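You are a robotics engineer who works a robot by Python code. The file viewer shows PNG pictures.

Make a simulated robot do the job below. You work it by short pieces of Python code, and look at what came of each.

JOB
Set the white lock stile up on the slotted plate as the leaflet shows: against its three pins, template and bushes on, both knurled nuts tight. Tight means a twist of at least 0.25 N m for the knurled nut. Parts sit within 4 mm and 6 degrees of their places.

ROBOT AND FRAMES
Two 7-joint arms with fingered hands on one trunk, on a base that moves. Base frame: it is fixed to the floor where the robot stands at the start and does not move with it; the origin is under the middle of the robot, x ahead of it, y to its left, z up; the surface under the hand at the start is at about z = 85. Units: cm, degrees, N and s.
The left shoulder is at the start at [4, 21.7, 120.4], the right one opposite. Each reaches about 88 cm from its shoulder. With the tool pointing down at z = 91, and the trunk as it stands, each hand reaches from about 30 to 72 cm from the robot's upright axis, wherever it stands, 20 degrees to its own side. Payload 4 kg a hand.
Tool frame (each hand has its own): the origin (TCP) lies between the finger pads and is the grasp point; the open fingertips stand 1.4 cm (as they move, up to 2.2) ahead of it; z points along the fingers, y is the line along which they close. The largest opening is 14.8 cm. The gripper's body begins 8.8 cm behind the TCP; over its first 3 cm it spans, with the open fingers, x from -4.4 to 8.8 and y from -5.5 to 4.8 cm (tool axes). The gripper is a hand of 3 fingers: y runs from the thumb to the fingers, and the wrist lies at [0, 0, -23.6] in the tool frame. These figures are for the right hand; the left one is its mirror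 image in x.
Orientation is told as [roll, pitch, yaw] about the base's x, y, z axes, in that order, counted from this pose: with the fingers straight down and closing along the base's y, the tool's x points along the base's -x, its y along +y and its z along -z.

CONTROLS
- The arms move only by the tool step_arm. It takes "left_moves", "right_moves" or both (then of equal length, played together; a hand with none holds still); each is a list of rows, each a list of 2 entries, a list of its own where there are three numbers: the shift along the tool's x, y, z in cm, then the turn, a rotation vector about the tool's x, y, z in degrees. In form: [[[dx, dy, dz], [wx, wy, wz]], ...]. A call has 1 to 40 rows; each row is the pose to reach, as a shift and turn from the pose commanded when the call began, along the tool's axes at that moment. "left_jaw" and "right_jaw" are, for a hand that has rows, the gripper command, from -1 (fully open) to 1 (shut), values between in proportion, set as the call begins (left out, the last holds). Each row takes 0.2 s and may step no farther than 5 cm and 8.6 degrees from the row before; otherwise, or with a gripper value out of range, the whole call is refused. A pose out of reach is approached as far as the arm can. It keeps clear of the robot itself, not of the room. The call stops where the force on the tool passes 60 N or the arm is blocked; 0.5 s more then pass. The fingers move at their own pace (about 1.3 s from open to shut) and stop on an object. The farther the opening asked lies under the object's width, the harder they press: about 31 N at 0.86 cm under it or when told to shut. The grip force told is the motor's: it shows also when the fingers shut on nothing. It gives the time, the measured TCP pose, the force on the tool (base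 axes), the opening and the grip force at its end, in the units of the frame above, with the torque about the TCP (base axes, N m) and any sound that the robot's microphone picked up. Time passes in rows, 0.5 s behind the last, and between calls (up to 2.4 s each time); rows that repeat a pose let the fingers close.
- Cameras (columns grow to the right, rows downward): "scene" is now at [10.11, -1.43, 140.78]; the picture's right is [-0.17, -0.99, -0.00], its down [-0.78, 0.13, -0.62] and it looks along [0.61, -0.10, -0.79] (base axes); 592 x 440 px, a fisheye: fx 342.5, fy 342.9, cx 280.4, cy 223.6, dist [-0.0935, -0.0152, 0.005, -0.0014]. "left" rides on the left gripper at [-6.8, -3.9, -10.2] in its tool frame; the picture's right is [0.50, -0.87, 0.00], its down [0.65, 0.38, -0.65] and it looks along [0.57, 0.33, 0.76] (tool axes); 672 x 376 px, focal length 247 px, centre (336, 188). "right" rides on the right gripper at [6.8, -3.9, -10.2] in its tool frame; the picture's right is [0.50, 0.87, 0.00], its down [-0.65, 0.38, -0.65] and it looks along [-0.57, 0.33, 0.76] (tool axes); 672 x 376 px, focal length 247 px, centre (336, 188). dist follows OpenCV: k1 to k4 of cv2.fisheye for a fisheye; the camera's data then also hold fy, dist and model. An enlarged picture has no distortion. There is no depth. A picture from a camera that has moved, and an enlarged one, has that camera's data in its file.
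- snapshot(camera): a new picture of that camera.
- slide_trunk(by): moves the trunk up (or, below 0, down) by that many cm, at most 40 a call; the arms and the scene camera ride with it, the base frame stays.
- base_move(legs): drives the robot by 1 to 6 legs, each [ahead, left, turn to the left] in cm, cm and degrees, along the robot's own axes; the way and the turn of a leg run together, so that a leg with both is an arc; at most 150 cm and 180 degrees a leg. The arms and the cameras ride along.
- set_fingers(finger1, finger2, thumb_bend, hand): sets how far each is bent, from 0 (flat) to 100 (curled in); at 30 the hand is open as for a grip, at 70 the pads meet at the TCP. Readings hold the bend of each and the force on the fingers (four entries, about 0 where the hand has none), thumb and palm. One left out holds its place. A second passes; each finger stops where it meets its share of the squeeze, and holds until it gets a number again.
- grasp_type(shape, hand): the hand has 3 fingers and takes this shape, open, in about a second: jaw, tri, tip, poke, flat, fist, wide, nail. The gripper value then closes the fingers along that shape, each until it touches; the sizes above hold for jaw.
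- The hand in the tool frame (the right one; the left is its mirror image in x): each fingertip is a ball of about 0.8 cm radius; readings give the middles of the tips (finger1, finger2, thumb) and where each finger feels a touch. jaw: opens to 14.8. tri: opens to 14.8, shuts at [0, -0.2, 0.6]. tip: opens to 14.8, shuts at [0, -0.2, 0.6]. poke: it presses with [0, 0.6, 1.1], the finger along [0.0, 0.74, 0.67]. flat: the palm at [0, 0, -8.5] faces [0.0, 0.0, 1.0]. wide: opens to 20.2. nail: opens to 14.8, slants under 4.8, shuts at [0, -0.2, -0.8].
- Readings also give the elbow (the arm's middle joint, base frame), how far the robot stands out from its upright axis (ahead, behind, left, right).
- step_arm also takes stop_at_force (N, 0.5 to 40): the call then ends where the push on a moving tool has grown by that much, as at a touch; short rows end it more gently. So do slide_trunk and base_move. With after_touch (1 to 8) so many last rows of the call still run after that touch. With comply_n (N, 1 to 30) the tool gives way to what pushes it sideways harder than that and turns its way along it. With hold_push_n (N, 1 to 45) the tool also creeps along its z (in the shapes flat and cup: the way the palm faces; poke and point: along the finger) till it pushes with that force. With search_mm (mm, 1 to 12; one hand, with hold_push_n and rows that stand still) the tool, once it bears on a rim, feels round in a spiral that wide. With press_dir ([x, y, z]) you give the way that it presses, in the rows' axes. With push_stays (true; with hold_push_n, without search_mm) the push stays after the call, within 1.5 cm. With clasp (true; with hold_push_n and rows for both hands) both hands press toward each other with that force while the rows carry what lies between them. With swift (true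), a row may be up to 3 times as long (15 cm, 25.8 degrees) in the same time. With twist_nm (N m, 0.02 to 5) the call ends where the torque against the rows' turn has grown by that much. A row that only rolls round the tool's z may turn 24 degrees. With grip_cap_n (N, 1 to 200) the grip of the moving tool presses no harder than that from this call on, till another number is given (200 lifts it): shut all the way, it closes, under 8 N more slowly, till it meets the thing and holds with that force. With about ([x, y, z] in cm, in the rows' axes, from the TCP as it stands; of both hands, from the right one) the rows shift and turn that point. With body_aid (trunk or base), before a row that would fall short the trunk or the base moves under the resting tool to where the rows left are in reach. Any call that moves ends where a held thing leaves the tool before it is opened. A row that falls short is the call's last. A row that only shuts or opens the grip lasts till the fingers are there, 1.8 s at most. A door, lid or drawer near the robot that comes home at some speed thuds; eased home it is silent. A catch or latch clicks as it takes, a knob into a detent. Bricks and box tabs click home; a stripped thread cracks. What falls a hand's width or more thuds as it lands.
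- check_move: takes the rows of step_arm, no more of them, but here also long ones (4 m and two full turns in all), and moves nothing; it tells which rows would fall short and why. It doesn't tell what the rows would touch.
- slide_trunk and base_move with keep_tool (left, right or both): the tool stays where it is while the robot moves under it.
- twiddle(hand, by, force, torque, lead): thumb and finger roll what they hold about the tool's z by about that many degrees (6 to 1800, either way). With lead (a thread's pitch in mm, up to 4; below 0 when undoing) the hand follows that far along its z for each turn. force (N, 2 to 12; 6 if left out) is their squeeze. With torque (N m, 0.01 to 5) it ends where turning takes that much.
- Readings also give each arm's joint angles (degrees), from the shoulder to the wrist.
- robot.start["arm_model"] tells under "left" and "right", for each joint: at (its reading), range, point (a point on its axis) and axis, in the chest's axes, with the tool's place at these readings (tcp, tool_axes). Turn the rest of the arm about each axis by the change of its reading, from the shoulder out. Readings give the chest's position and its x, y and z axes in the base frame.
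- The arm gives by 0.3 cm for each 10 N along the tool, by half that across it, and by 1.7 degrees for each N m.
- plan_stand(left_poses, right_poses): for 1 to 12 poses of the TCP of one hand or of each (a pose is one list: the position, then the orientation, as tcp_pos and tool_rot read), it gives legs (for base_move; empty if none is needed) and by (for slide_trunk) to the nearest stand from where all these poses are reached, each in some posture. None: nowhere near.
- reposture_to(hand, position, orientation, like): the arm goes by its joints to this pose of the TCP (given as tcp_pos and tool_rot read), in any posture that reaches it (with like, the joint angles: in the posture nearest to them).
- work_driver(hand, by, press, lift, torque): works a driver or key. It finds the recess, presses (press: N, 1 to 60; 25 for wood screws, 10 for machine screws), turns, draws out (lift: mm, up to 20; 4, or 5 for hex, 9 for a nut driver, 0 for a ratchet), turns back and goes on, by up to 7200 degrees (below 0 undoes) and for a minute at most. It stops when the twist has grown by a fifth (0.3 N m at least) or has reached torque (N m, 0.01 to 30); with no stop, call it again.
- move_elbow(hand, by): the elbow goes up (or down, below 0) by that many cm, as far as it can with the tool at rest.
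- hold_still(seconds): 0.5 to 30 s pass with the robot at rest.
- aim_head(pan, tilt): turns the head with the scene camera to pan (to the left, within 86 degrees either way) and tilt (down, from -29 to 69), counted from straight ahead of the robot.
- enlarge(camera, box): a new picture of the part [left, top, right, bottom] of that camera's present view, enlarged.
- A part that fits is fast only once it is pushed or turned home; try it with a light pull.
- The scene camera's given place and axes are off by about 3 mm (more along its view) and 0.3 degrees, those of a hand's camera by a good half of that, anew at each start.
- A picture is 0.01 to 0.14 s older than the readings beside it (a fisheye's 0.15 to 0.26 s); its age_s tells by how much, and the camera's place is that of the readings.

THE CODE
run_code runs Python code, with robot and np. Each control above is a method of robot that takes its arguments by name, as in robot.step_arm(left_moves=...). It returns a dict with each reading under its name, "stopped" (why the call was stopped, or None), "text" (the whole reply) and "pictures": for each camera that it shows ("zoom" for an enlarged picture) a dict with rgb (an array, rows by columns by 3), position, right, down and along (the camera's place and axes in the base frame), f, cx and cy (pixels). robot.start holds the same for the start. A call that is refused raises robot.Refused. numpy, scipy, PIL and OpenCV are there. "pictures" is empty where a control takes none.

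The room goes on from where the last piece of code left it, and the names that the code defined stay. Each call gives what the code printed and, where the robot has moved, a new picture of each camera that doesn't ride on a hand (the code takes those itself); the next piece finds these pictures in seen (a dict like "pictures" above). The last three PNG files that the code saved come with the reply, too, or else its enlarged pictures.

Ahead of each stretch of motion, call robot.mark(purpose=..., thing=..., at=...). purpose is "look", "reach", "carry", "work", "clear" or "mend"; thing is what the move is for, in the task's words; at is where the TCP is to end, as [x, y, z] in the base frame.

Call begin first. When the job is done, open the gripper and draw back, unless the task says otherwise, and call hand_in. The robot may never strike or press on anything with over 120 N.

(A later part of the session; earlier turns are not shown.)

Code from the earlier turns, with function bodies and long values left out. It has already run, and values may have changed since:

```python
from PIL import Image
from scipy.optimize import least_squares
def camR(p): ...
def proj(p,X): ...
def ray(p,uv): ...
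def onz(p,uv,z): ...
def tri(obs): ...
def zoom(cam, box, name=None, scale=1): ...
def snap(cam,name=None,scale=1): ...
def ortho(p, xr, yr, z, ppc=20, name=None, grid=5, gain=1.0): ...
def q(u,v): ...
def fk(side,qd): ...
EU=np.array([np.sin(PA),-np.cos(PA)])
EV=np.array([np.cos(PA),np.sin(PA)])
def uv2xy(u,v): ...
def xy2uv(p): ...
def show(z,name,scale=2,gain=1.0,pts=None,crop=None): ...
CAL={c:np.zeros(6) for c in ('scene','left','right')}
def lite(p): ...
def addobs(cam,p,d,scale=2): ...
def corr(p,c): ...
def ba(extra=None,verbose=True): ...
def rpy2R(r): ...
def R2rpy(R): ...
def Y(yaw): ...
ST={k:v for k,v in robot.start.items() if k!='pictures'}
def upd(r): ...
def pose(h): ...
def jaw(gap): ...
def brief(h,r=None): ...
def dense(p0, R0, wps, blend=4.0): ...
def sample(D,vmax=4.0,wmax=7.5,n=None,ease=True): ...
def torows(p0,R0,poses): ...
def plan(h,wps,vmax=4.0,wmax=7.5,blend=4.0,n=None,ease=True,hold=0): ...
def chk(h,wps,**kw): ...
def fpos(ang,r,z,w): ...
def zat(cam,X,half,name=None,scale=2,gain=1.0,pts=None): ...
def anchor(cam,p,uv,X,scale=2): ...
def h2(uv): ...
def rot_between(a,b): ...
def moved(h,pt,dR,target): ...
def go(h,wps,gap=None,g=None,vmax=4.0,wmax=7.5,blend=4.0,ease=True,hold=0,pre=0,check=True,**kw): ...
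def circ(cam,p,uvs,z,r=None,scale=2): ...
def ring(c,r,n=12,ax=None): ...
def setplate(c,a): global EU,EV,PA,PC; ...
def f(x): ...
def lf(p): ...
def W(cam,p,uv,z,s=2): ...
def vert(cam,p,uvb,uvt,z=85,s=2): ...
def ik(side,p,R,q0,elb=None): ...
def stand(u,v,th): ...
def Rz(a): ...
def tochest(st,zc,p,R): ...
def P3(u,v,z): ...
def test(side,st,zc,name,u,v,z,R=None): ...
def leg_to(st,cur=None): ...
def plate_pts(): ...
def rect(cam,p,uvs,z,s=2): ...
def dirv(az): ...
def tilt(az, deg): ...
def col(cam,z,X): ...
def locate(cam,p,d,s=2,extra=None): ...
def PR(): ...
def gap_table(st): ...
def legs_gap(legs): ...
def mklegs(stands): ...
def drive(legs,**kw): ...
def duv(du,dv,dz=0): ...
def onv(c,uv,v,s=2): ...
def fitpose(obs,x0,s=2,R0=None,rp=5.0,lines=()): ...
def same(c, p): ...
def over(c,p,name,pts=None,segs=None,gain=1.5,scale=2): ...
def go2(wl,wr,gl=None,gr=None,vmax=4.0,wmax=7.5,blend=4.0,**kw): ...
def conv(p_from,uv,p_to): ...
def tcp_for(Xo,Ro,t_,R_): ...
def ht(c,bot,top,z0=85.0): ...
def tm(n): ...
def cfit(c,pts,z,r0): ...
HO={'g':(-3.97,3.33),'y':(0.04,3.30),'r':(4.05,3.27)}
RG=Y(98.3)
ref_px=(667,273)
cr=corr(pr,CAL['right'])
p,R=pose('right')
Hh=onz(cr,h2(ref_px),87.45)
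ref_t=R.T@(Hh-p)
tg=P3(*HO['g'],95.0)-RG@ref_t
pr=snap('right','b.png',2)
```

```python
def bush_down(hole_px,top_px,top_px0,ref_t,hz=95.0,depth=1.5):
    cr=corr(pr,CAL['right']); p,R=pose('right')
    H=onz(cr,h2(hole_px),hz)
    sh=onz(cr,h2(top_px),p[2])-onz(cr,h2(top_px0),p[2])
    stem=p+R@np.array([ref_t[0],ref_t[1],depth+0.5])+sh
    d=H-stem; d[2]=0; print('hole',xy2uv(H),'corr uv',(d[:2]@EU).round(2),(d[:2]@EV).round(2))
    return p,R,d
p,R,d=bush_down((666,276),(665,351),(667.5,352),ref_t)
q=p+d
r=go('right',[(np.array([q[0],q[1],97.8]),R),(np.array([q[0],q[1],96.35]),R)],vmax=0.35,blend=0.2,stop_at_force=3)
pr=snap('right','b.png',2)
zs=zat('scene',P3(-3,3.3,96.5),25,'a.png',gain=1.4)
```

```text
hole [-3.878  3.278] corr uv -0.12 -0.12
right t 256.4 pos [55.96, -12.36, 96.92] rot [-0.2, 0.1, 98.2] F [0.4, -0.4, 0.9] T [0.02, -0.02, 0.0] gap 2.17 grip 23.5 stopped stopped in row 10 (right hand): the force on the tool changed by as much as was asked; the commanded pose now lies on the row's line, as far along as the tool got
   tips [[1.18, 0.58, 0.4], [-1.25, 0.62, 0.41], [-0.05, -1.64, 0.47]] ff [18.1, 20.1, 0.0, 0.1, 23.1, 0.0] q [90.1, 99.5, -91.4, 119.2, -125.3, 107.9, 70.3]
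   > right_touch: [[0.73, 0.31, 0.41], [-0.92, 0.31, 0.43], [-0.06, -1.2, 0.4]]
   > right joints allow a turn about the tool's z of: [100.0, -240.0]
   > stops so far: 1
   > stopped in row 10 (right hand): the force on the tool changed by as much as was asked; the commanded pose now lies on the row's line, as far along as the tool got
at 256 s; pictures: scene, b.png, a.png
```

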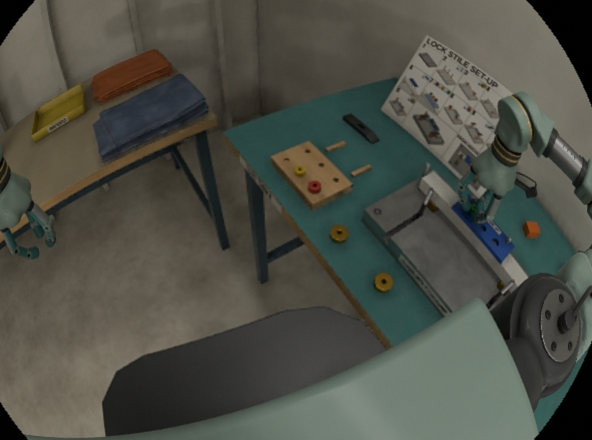

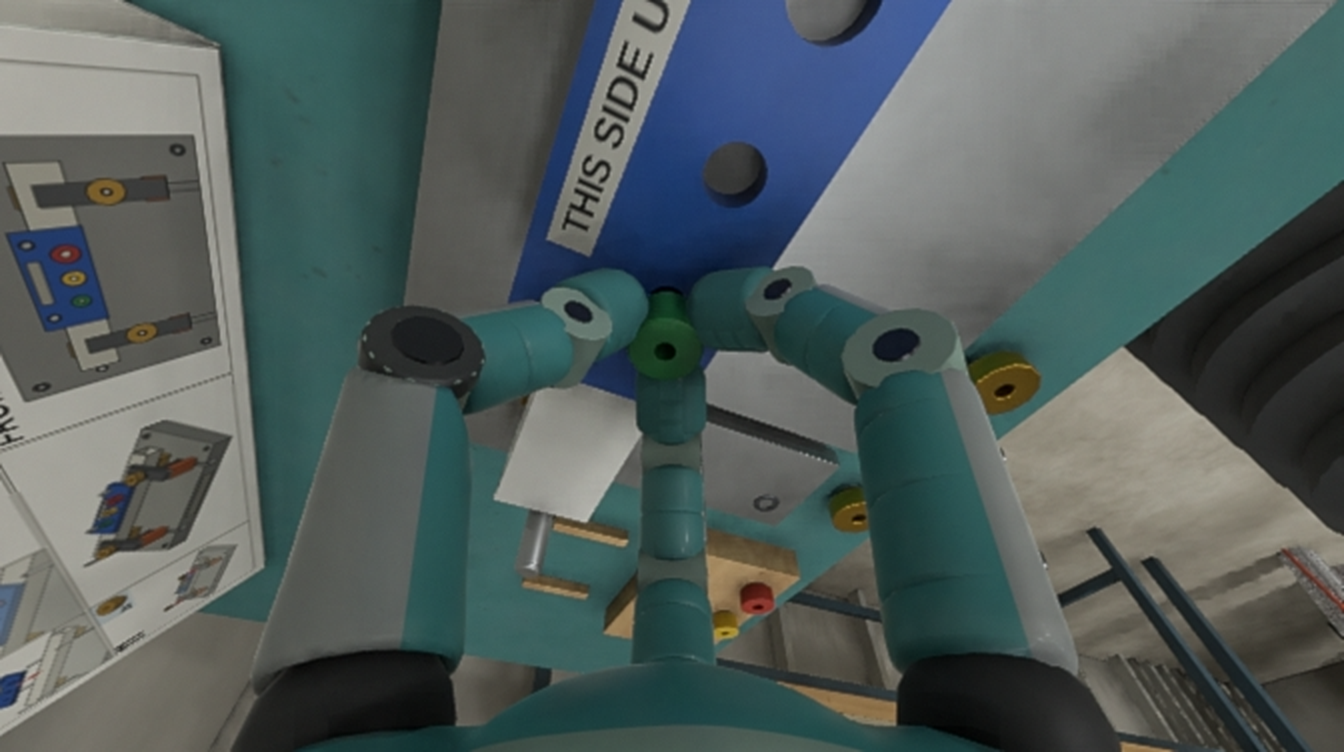

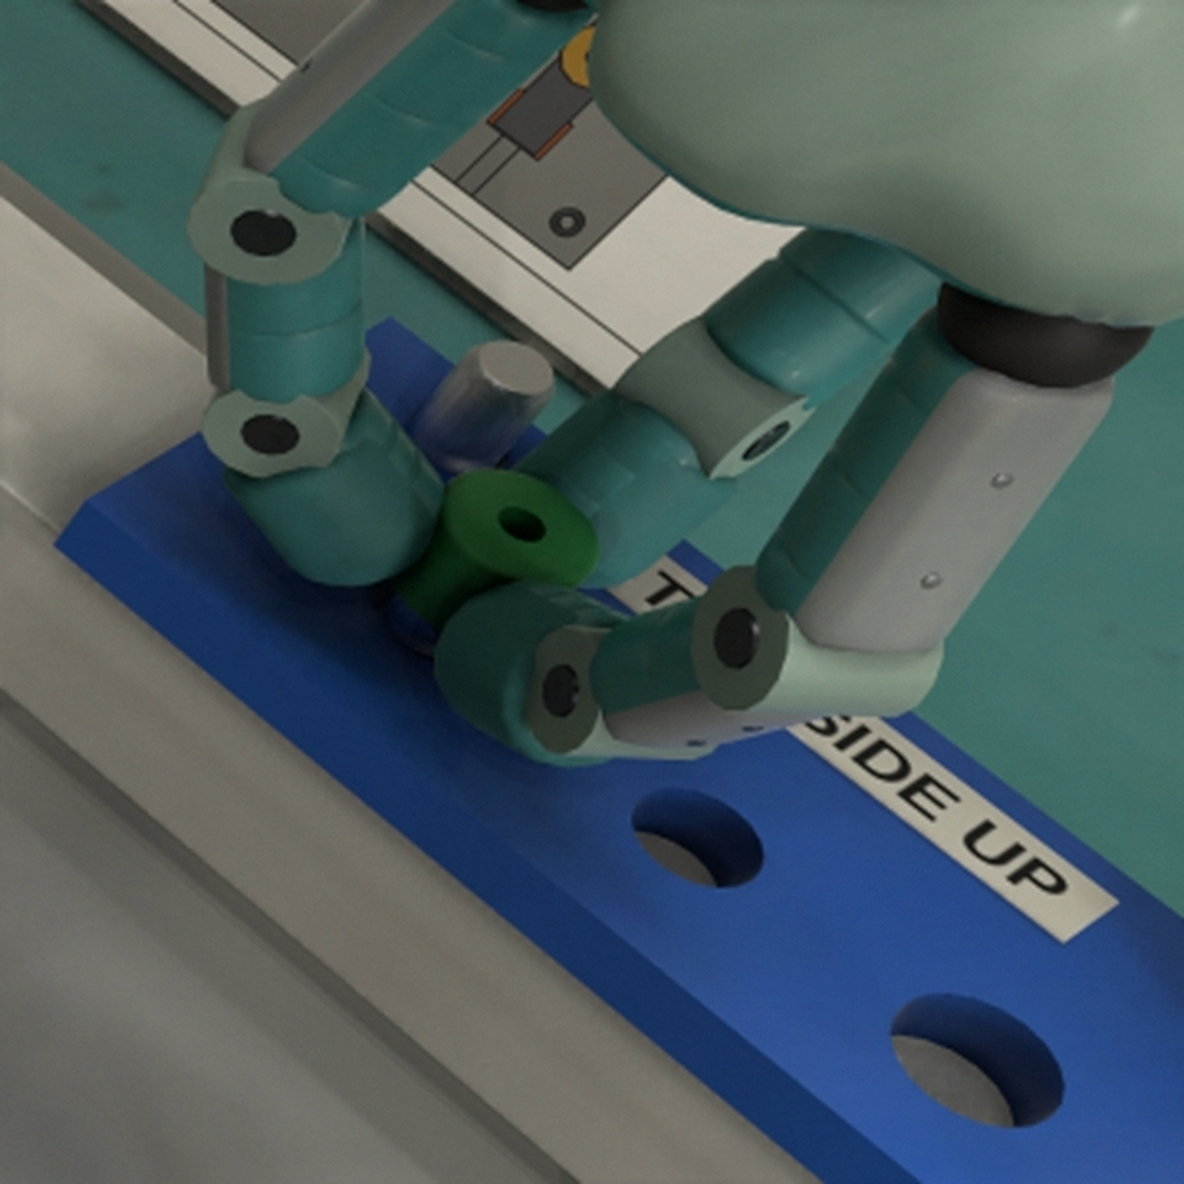

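```python
zr=zoom('right',[300,125,366,162]); show(zr,'b.png',2,2.5)
acc=np.mean([zat('scene',P3(-4,3.3,95.5),25)['rgb'].astype(float) for _ in range(5)],0)
z0=zat('scene',P3(-4,3.3,95.5),25); u,v=proj(corr(z0,CAL['scene']),P3(-4,3.3,95.3))[0].astype(int)
Image.fromarray(np.clip(acc[v-60:v+60,u-60:u+60]*4,0,255).astype(np.uint8)).resize((1080,1080),Image.BICUBIC).save('a.png')
```

```text
at 256 s; pictures: b.png, a.png
```

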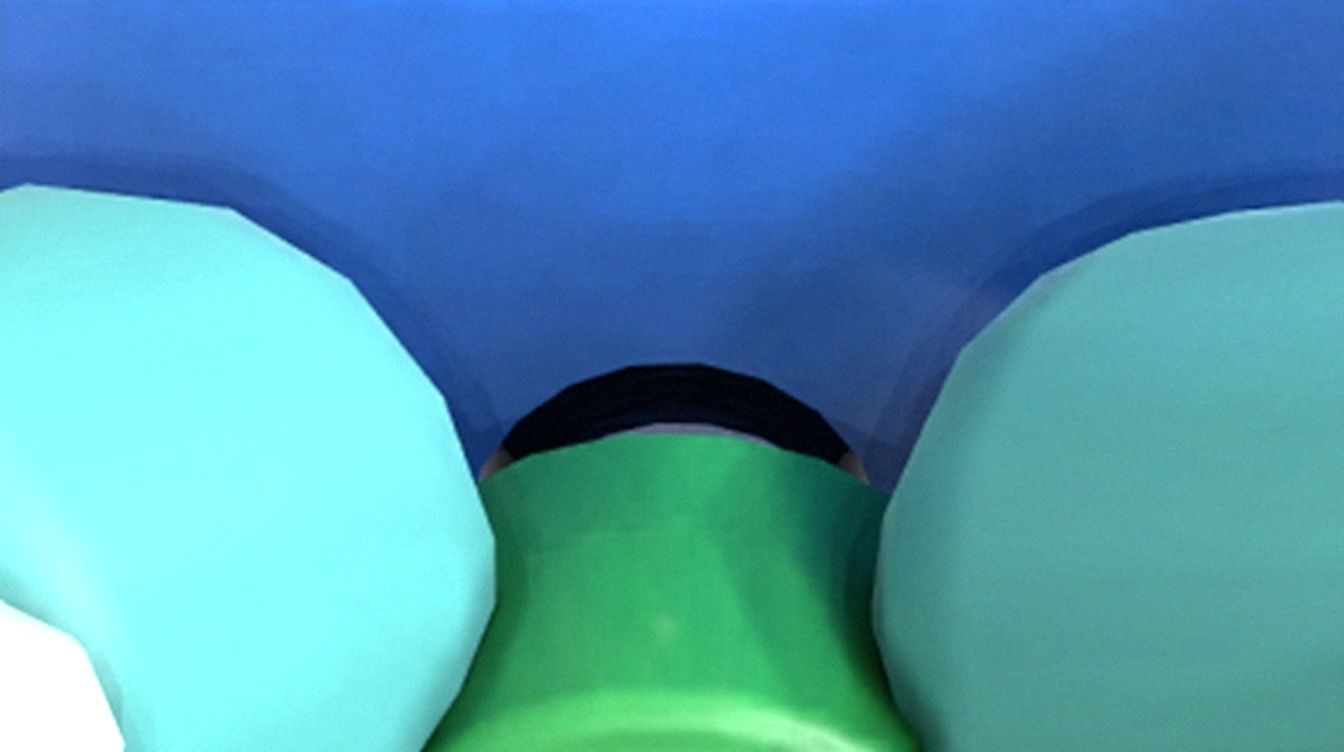

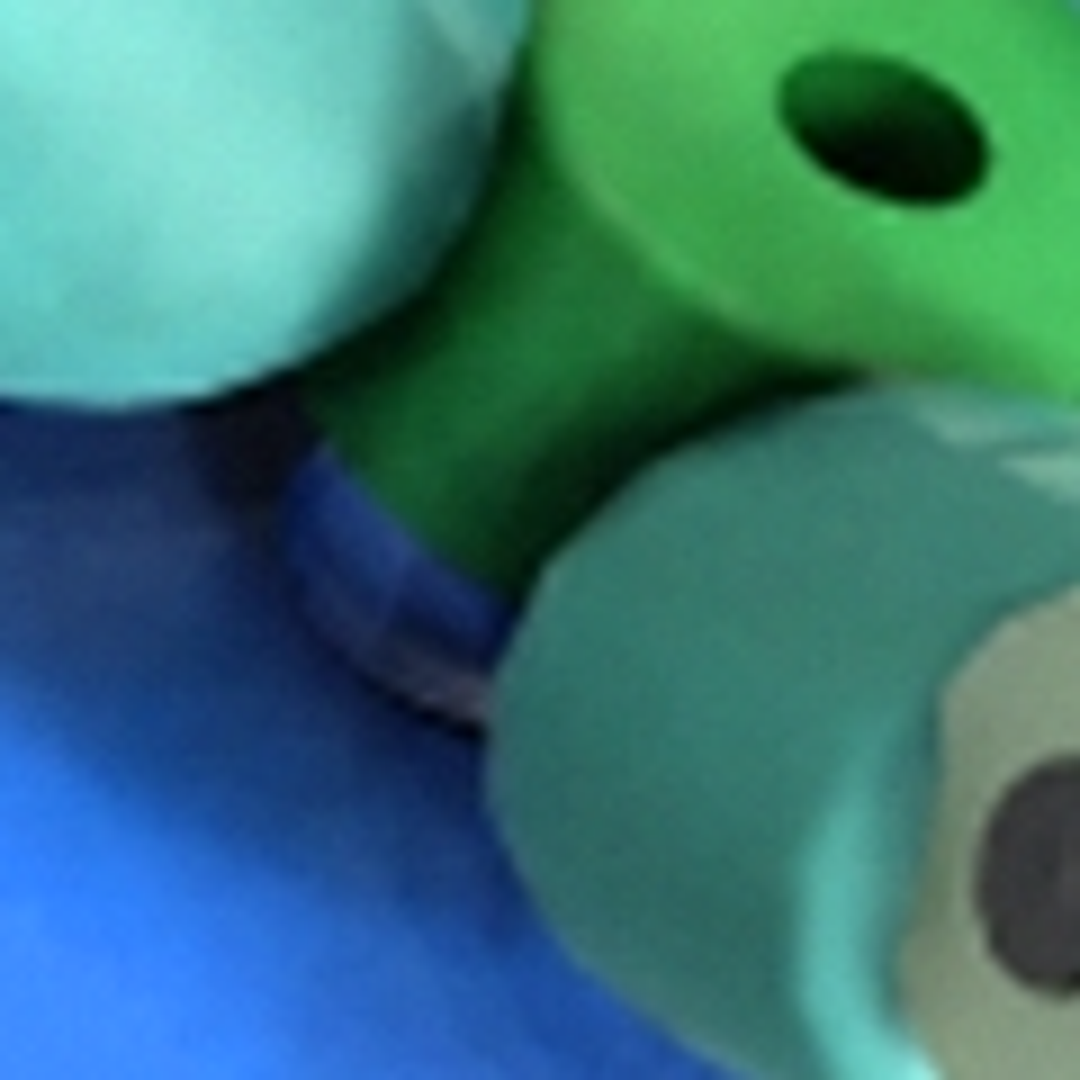

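```python
p,R=pose('right')
def camdirs(h='right'):
    p,R=pose(h); f=R@np.array([6.8,-3.9,0]); f[2]=0; f/=np.linalg.norm(f); rt=R@np.array([0.5,0.87,0]); rt[2]=0; rt/=np.linalg.norm(rt); return f,rt
f,rt=camdirs()
d=0.16*f-0.04*rt
r=go('right',[(p+d+[0,0,0.04],R),(p+d+[0,0,-1.0],R)],vmax=0.16,blend=0.02,ease=False,stop_at_force=4)
zr=zoom('right',[300,125,366,162]); show(zr,'b.png',2,2.5)
zs=zat('scene',P3(-3,3.3,96.5),25,'a.png',gain=1.6)
```

```text
right t 258.7 pos [56.03, -12.58, 96.38] rot [-0.3, 0.1, 98.2] F [-0.8, -1.3, 2.4] T [0.01, -0.03, 0.01] gap 2.14 grip 23.2 stopped stopped in row 8 (right hand): the force on the tool changed by as much as was asked; the commanded pose now lies on the row's line, as far along as the tool got
   tips [[1.18, 0.58, 0.4], [-1.25, 0.62, 0.41], [0.03, -1.61, 0.51]] ff [18.6, 19.7, 0.0, 0.1, 26.4, 0.0] q [89.4, 99.7, -92.1, 119.2, -125.1, 106.1, 71.0]
   > right_touch: [[0.82, 0.33, 0.35], [-0.79, 0.34, 0.39], [0.01, -1.32, 0.42]]
   > right joints allow a turn about the tool's z of: [100.0, -240.0]
   > stops so far: 1
   > stopped in row 8 (right hand): the force on the tool changed by as much as was asked; the commanded pose now lies on the row's line, as far along as the tool got
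at 259 s; pictures: scene, b.png, a.png
```

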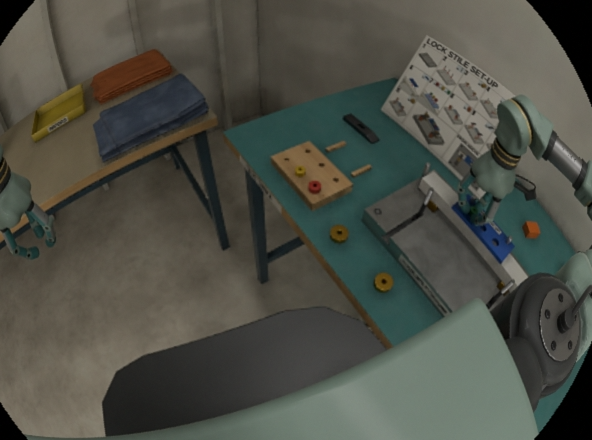

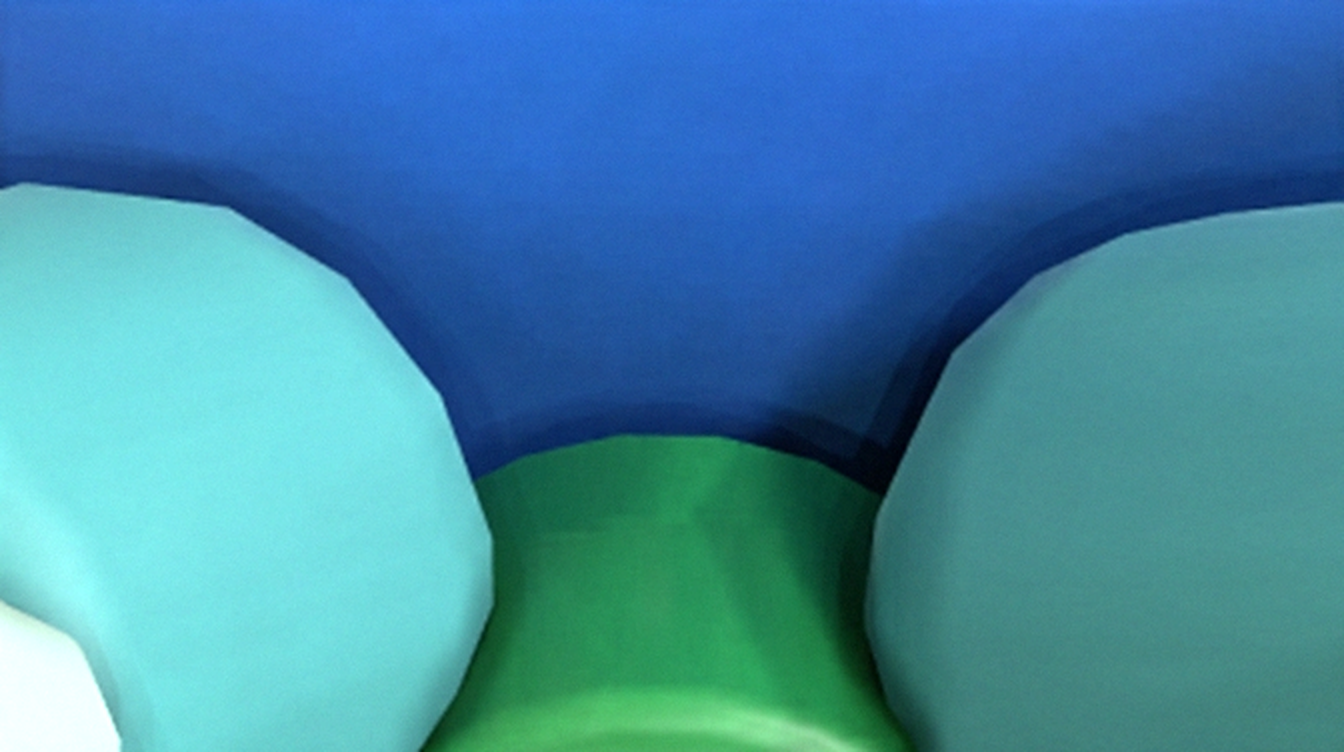

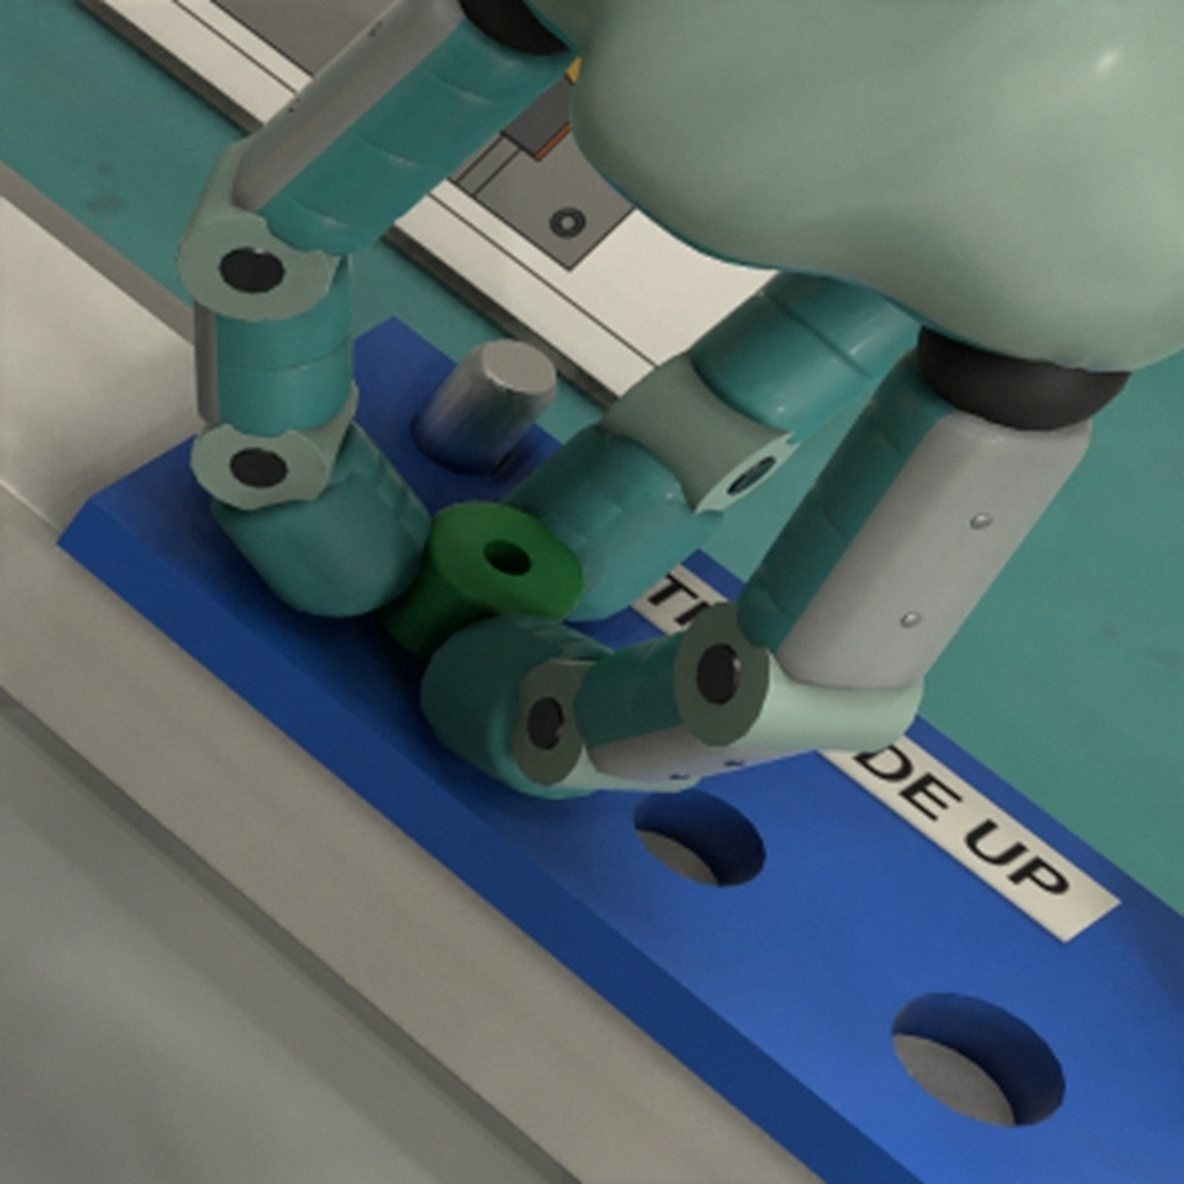

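```python
p,R=pose('right')
robot.mark(purpose="clear", thing="green bush", at=(p+[0,0,4]).round(1).tolist())
r=go('right',[(p+[0,0,0.15],R),(p+[0,0,0.3],R)],gap=3.3,vmax=0.15,ease=False)
r=go('right',[(p+[0,0,4],R)],vmax=2)
zs=zat('scene',P3(-3,3.3,96.5),25,'a.png',gain=1.6)
RY=Y(133.3)
robot.mark(purpose="reach", thing="yellow bush", at=P3(-36,-17.07,89.0).round(1).tolist())
r=go('right',[(P3(-20,-6,101),Y(115)),(P3(-34.5,-16,96),RY),(P3(-36.0,-17.07,91.5),RY)],gap=4.0,vmax=4,blend=4)
pr=snap('right','b.png',2)
```

```text
right t 259.8 pos [56.18, -12.67, 96.55] rot [-0.2, 0.1, 98.2] F [-0.2, 1.5, 0.0] T [0.01, 0.02, 0.04] gap 3.21 grip 0.0 stopped None
   tips [[1.9, 1.03, 0.49], [-1.83, 0.96, 0.48], [-0.02, -2.19, 0.49]] ff [0.1, 0.1, 0.1, 0.0, 0.1, 0.0] q [89.5, 99.8, -91.6, 119.3, -125.1, 106.8, 70.6]
   > right joints allow a turn about the tool's z of: [100.0, -240.0]
   > stops so far: 1
right t 261.0 pos [55.98, -12.49, 100.37] rot [-0.2, 0.0, 98.2] F [-0.3, -0.3, 0.0] T [0.0, 0.0, 0.03] gap 3.22 grip 0.1 stopped None
   tips [[2.08, 1.19, 0.63], [-2.1, 1.19, 0.62], [-0.09, -2.39, 0.64]] ff [0.1, 0.1, 0.0, 0.1, 0.1, 0.0] q [90.0, 99.5, -84.5, 119.2, -126.4, 116.4, 66.0]
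   > right joints allow a turn about the tool's z of: [110.0, -240.0]
   > stops so far: 1
right t 264.8 pos [29.31, 14.18, 91.67] rot [-0.1, 0.0, 133.2] F [0.2, 0.1, -0.7] T [-0.01, -0.03, 0.01] gap 3.94 grip 0.0 stopped None
   tips [[2.39, 1.4, 0.61], [-2.35, 1.47, 0.62], [0.04, -2.75, 0.64]] ff [0.0, 0.0, 0.1, 0.1, 0.0, 0.0] q [81.6, 40.5, -86.8, 83.0, -129.4, 104.9, 59.4]
   > right joints allow a turn about the tool's z of: [130.0, -240.0]
   > stops so far: 1
at 265 s; pictures: scene, a.png, b.png
```

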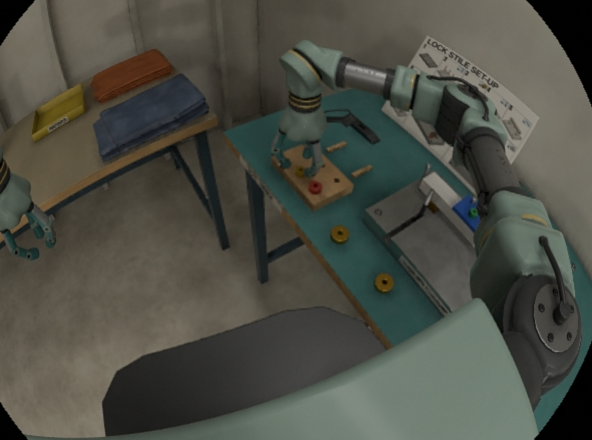

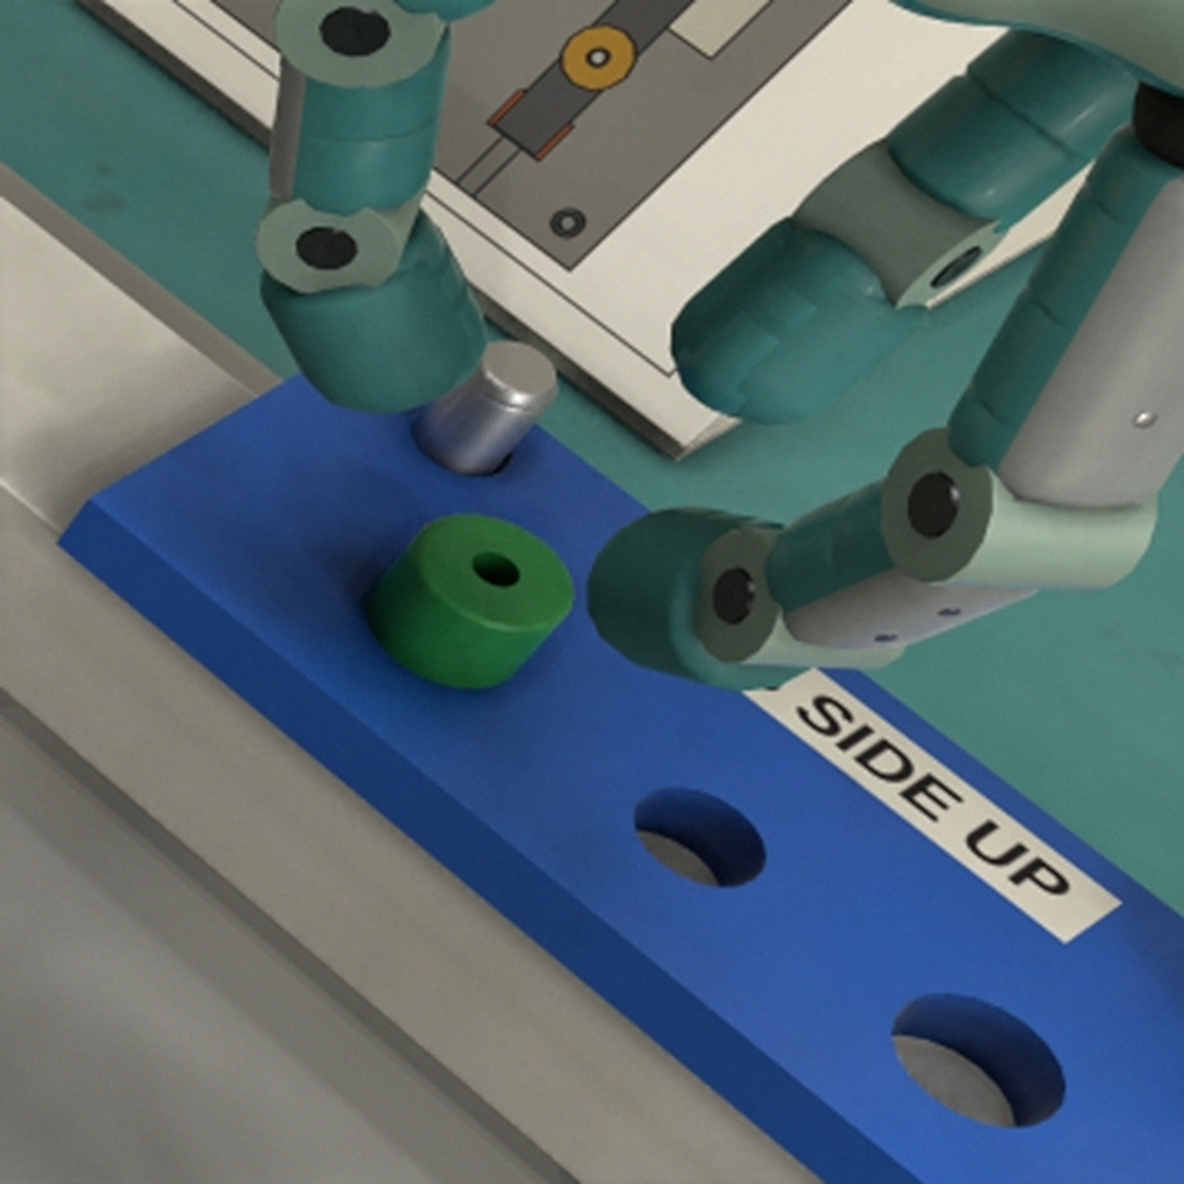

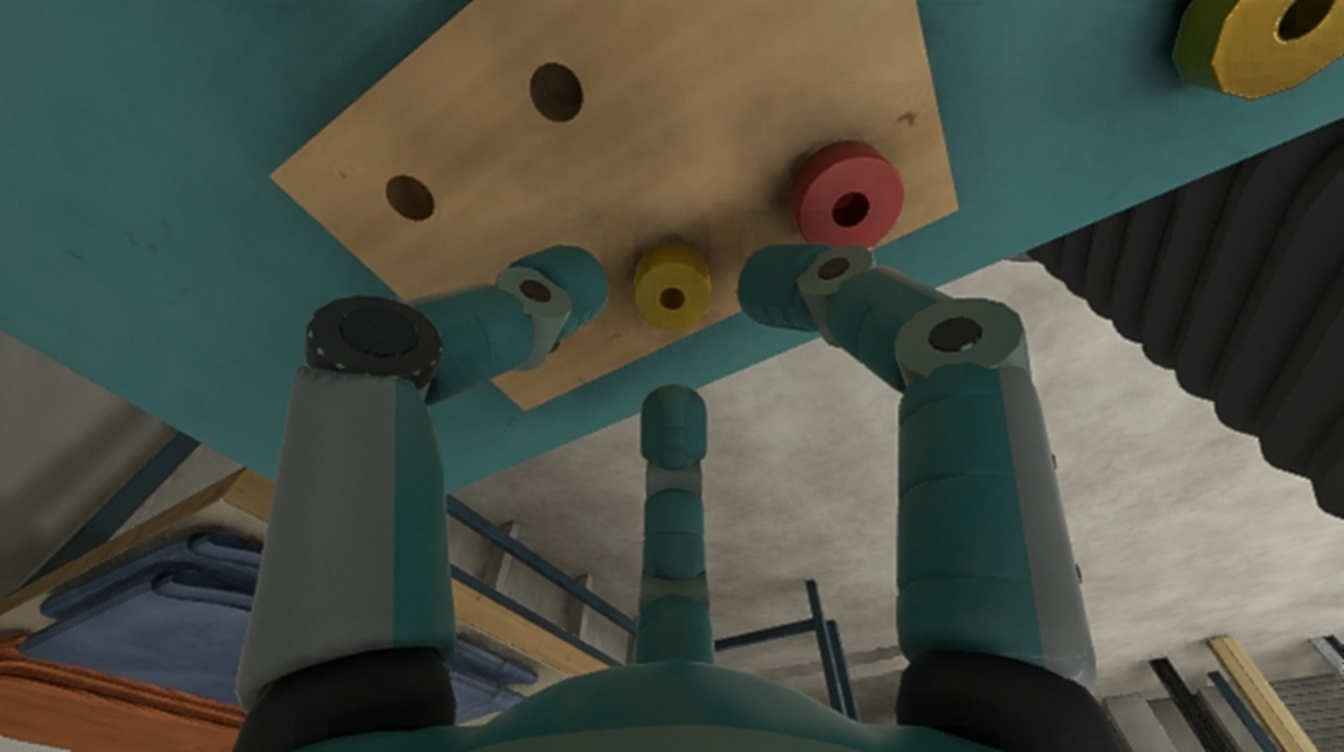

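```python
y_=W('right',pr,(672,298),89.0); print(y_,W('right',pr,(850,209),89.0))
r=go('right',[(P3(y_[0],y_[1],90.3),RY),(P3(y_[0],y_[1],89.03),RY)],vmax=0.9,blend=0.5,stop_at_force=3)
r=go('right',[],gap=1.95,pre=3)
assert ST['right_grip_force']>5
p,R=pose('right'); zgr=p[2]
robot.mark(purpose="carry", thing="yellow bush", at=P3(*HO['y'],96.4).round(1).tolist())
r=go('right',[(p+[0,0,2.5],R)],vmax=0.7,stop_at_force=8)
pr=snap('right','b.png',2)
zr0=zoom('right',[283,125,389,184]); show(zr0,'a.png',2,2.0)
```

```text
[-36.03 -17.    89.  ] [-30.55 -16.99  89.  ]
right t 267.1 pos [29.17, 14.11, 89.09] rot [0.0, 0.3, 133.2] F [-0.9, 2.2, 1.9] T [-0.07, -0.01, -0.01] gap 3.87 grip 0.0 stopped stopped in row 5 (right hand): the force on the tool changed by as much as was asked; the commanded pose now lies on the row's line, as far along as the tool got
   tips [[2.29, 1.22, 0.59], [-2.35, 1.47, 0.62], [0.04, -2.75, 0.64]] ff [2.9, 0.0, 0.1, 0.1, 0.0, 0.0] q [78.9, 39.8, -86.7, 81.5, -130.0, 102.5, 60.0]
   > right_touch: [[3.71, 2.16, 0.1], -, -]
   > right joints allow a turn about the tool's z of: [130.0, -240.0]
   > stops so far: 1
   > stopped in row 5 (right hand): the force on the tool changed by as much as was asked; the commanded pose now lies on the row's line, as far along as the tool got
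right t 268.9 pos [29.25, 13.98, 89.07] rot [0.4, -0.1, 133.2] F [-0.5, 0.4, 0.1] T [-0.03, 0.02, 0.01] gap 2.2 grip 8.5 stopped None
   tips [[1.45, 0.76, 0.44], [-1.51, 0.85, 0.58], [0.02, -1.73, 0.51]] ff [7.8, 7.7, 0.0, 0.0, 8.1, 0.0] q [78.6, 40.1, -86.4, 81.9, -129.8, 102.1, 60.2]
   > right_mean force: [-0.1, 0.44, 0.35]
   > right_touch: [[1.1, 0.52, 0.57], [-1.08, 0.65, 0.48], [0.04, -1.24, 0.53]]
   > right joints allow a turn about the tool's z of: [130.0, -240.0]
   > stops so far: 1
right t 270.8 pos [29.06, 14.15, 91.58] rot [0.4, -0.1, 133.2] F [-0.2, -0.6, -0.3] T [-0.02, -0.01, 0.02] gap 2.12 grip 6.2 stopped None
   tips [[1.44, 0.8, 0.52], [-1.46, 0.86, 0.57], [-0.05, -1.82, 0.63]] ff [5.2, 5.5, 0.0, 0.2, 5.9, 0.0] q [81.4, 40.4, -86.7, 82.7, -129.1, 104.8, 59.3]
   > right_touch: [[1.04, 0.52, 0.62], [-1.13, 0.51, 0.71], [0.0, -1.32, 0.57]]
   > right joints allow a turn about the tool's z of: [130.0, -240.0]
   > stops so far: 1
at 271 s; pictures: scene, b.png, a.png
```

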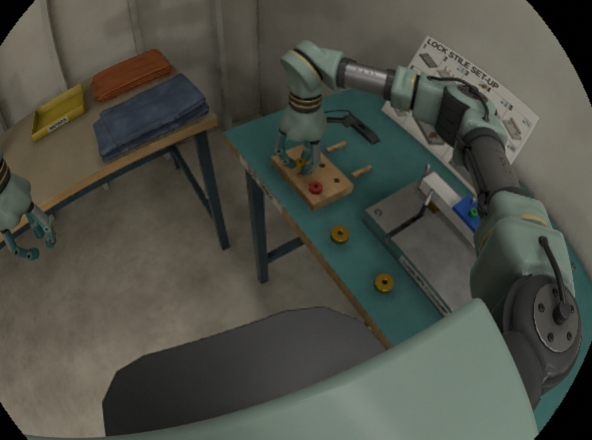

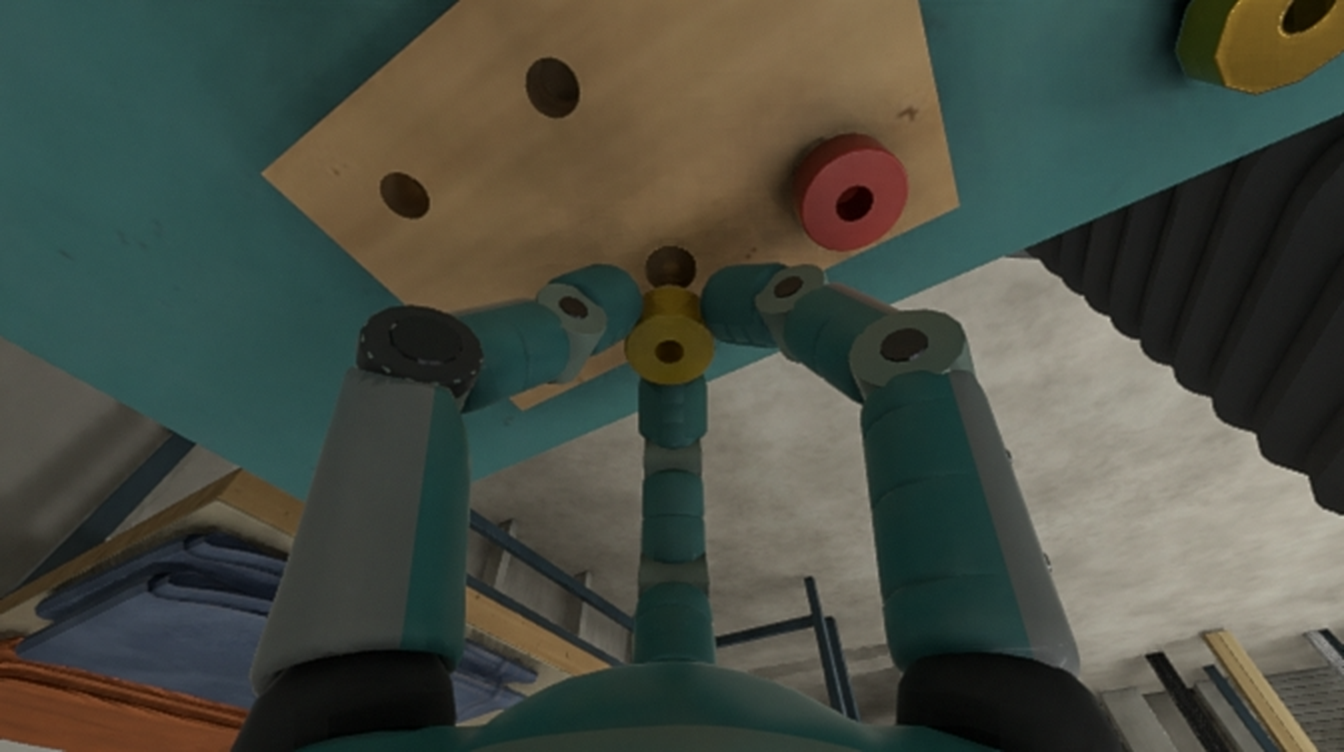

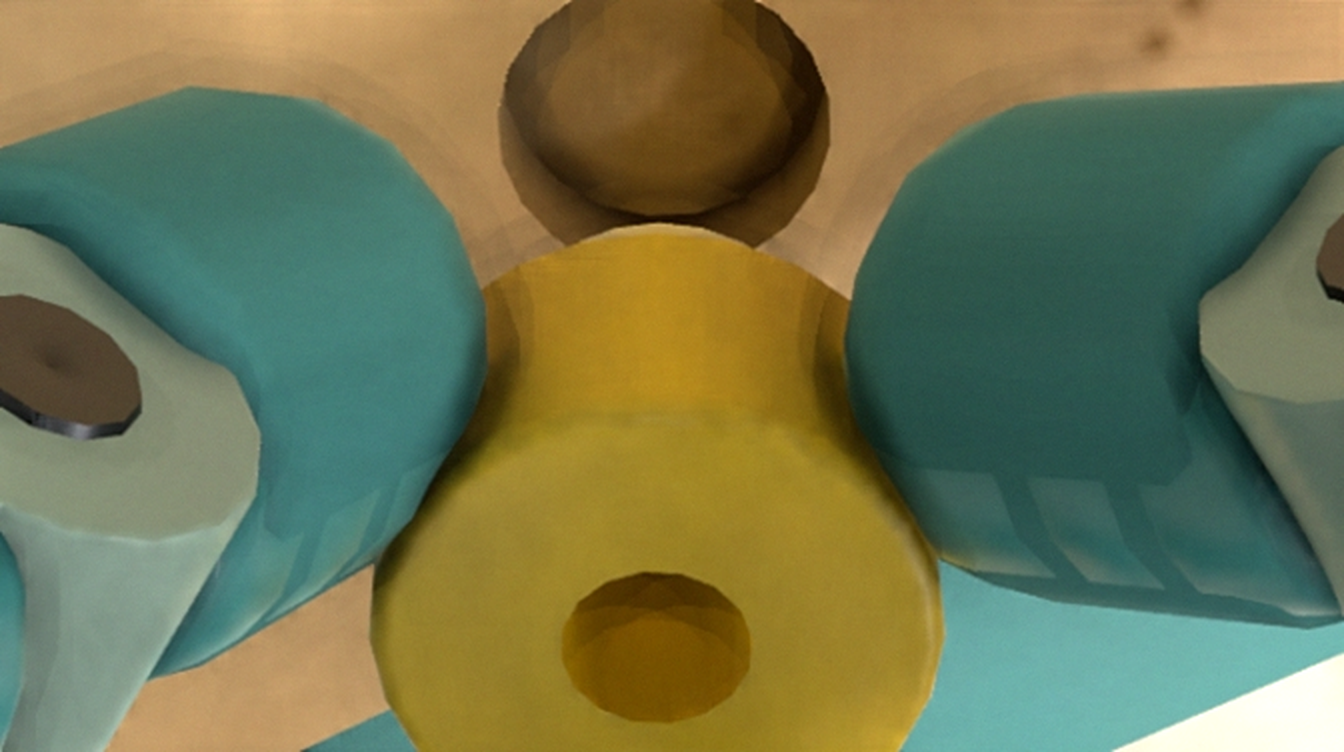

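```python
p,R=pose('right'); cz=corr(zr0,CAL['right']); f,rt=camdirs()
Hh=onz(cz,h2((664,122)),zgr-1.42); print('hole in tool',R.T@(Hh-p))
Se=onz(cz,h2((660,222)),p[2]-2.0)-0.75*f; print('stem in tool',R.T@(Se-p))
print('top in tool',R.T@(onz(cz,h2((656,647)),p[2]-0.05)-p))
st_t=R.T@(Se-p)
tg=P3(*HO['y'],95.4)-RY@st_t
r=go('right',[(P3(-34,-15.5,99.5),RY),(P3(-20,-6,101),RY),(tg+[0,0,3],RY),(tg,RY)],gap=1.75,vmax=4,blend=3)
pr=snap('right','b.png',2)
zr=zoom('right',[283,115,389,174]); show(zr,'a.png',2,2.0)
```

```text
hole in tool [ 0.282 -0.216  3.928]
stem in tool [ 0.11  -0.125  1.999]
top in tool [-0.015 -0.06   0.05 ]
right t 275.1 pos [57.37, -16.09, 97.39] rot [0.0, 0.0, 133.2] F [-0.2, -0.2, -0.1] T [0.02, -0.01, 0.0] gap 2.16 grip 13.9 stopped None
   tips [[1.43, 0.82, 0.47], [-1.48, 0.84, 0.49], [0.0, -1.8, 0.54]] ff [11.4, 11.5, 0.0, 0.0, 13.5, 0.0] q [93.2, 106.1, -93.1, 122.2, -126.4, 109.8, 30.7]
   > right_touch: [[0.95, 0.42, 0.48], [-1.05, 0.64, 0.55], [-0.01, -1.35, 0.47]]
   > right joints allow a turn about the tool's z of: [170.0, -210.0]
   > stops so far: 1
at 275 s; pictures: scene, b.png, a.png
```

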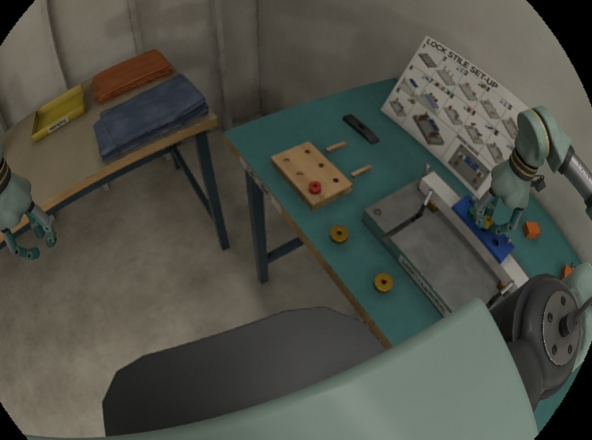

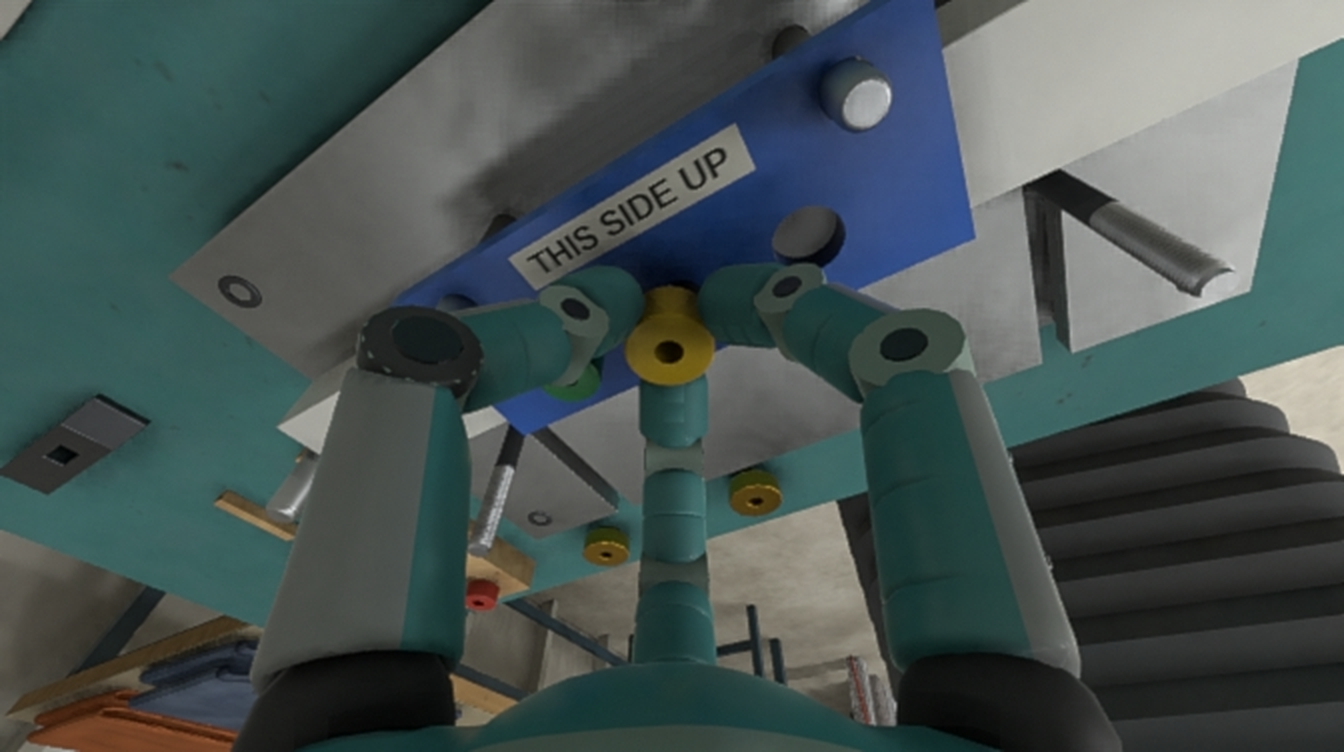

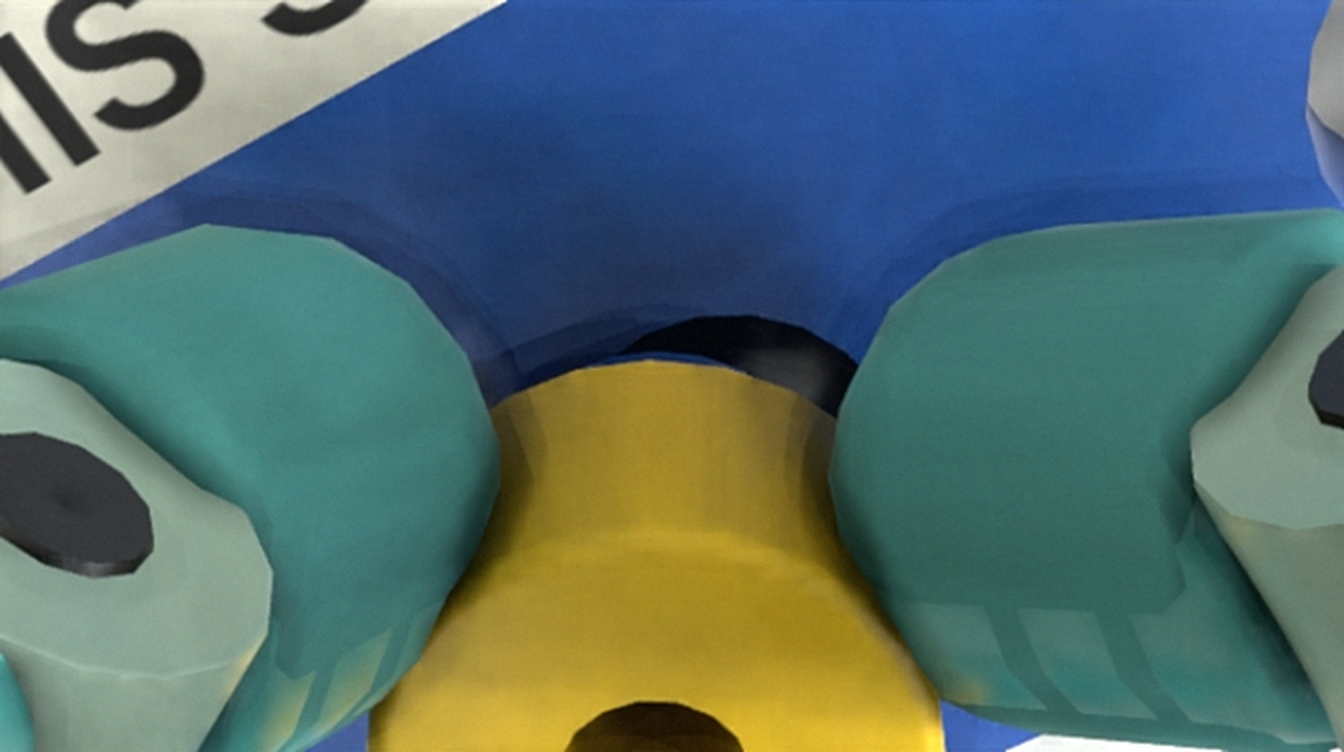

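```python
p,R=pose('right'); cz=corr(zr,CAL['right']); f,rt=camdirs()
def cfit2(c,pts,z,r0,g):
    P=np.array([onz(c,h2(q),z)[:2] for q in pts]); s=least_squares(lambda x:np.linalg.norm(P-x,axis=1)-r0,g[:2]); return np.array([*s.x,z])
H=cfit2(cz,[(622,352),(680,323),(735,314),(800,328),(857,362)],95.0,0.8,p)
Se=onz(cz,h2((655,352)),p[2]-2.0)-0.75*f
d=H-Se; d[2]=0; print(xy2uv(H),xy2uv(Se),d@f,d@rt,'red hole',W('right',pr,(809,235),95.0))
r=go('right',[(p+d+[0,0,-0.15],R),(p+d+[0,0,-1.2],R)],vmax=0.2,blend=0.05,ease=False,stop_at_force=4)
zr=zoom('right',[283,115,389,174]); show(zr,'b.png',2,2.0)
zs=zat('scene',P3(0,3.3,96.5),25,'a.png',gain=1.6)
```

```text
[0.225 3.24 ] [-0.036  3.497] -0.09029120242087096 0.35417172972709 red hole [ 4.25  3.39 95.  ]
right t 277.4 pos [57.15, -16.45, 96.33] rot [0.0, 0.0, 133.2] F [0.2, 0.1, 0.2] T [-0.03, 0.0, -0.04] gap 2.16 grip 15.4 stopped stopped in row 8 (right hand): the force on the tool changed by as much as was asked; the commanded pose now lies on the row's line, as far along as the tool got
   tips [[1.43, 0.82, 0.47], [-1.49, 0.77, 0.53], [0.0, -1.8, 0.54]] ff [11.9, 12.3, 0.0, 0.1, 14.4, 0.0] q [92.8, 106.6, -94.8, 123.0, -126.2, 107.4, 32.2]
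   > right_touch: [[1.03, 0.46, 0.56], [-0.99, 0.41, 0.51], [-0.03, -1.24, 0.51]]
   > right joints allow a turn about the tool's z of: [170.0, -210.0]
   > stops so far: 1
   > stopped in row 8 (right hand): the force on the tool changed by as much as was asked; the commanded pose now lies on the row's line, as far along as the tool got
at 277 s; pictures: scene, b.png, a.png
```

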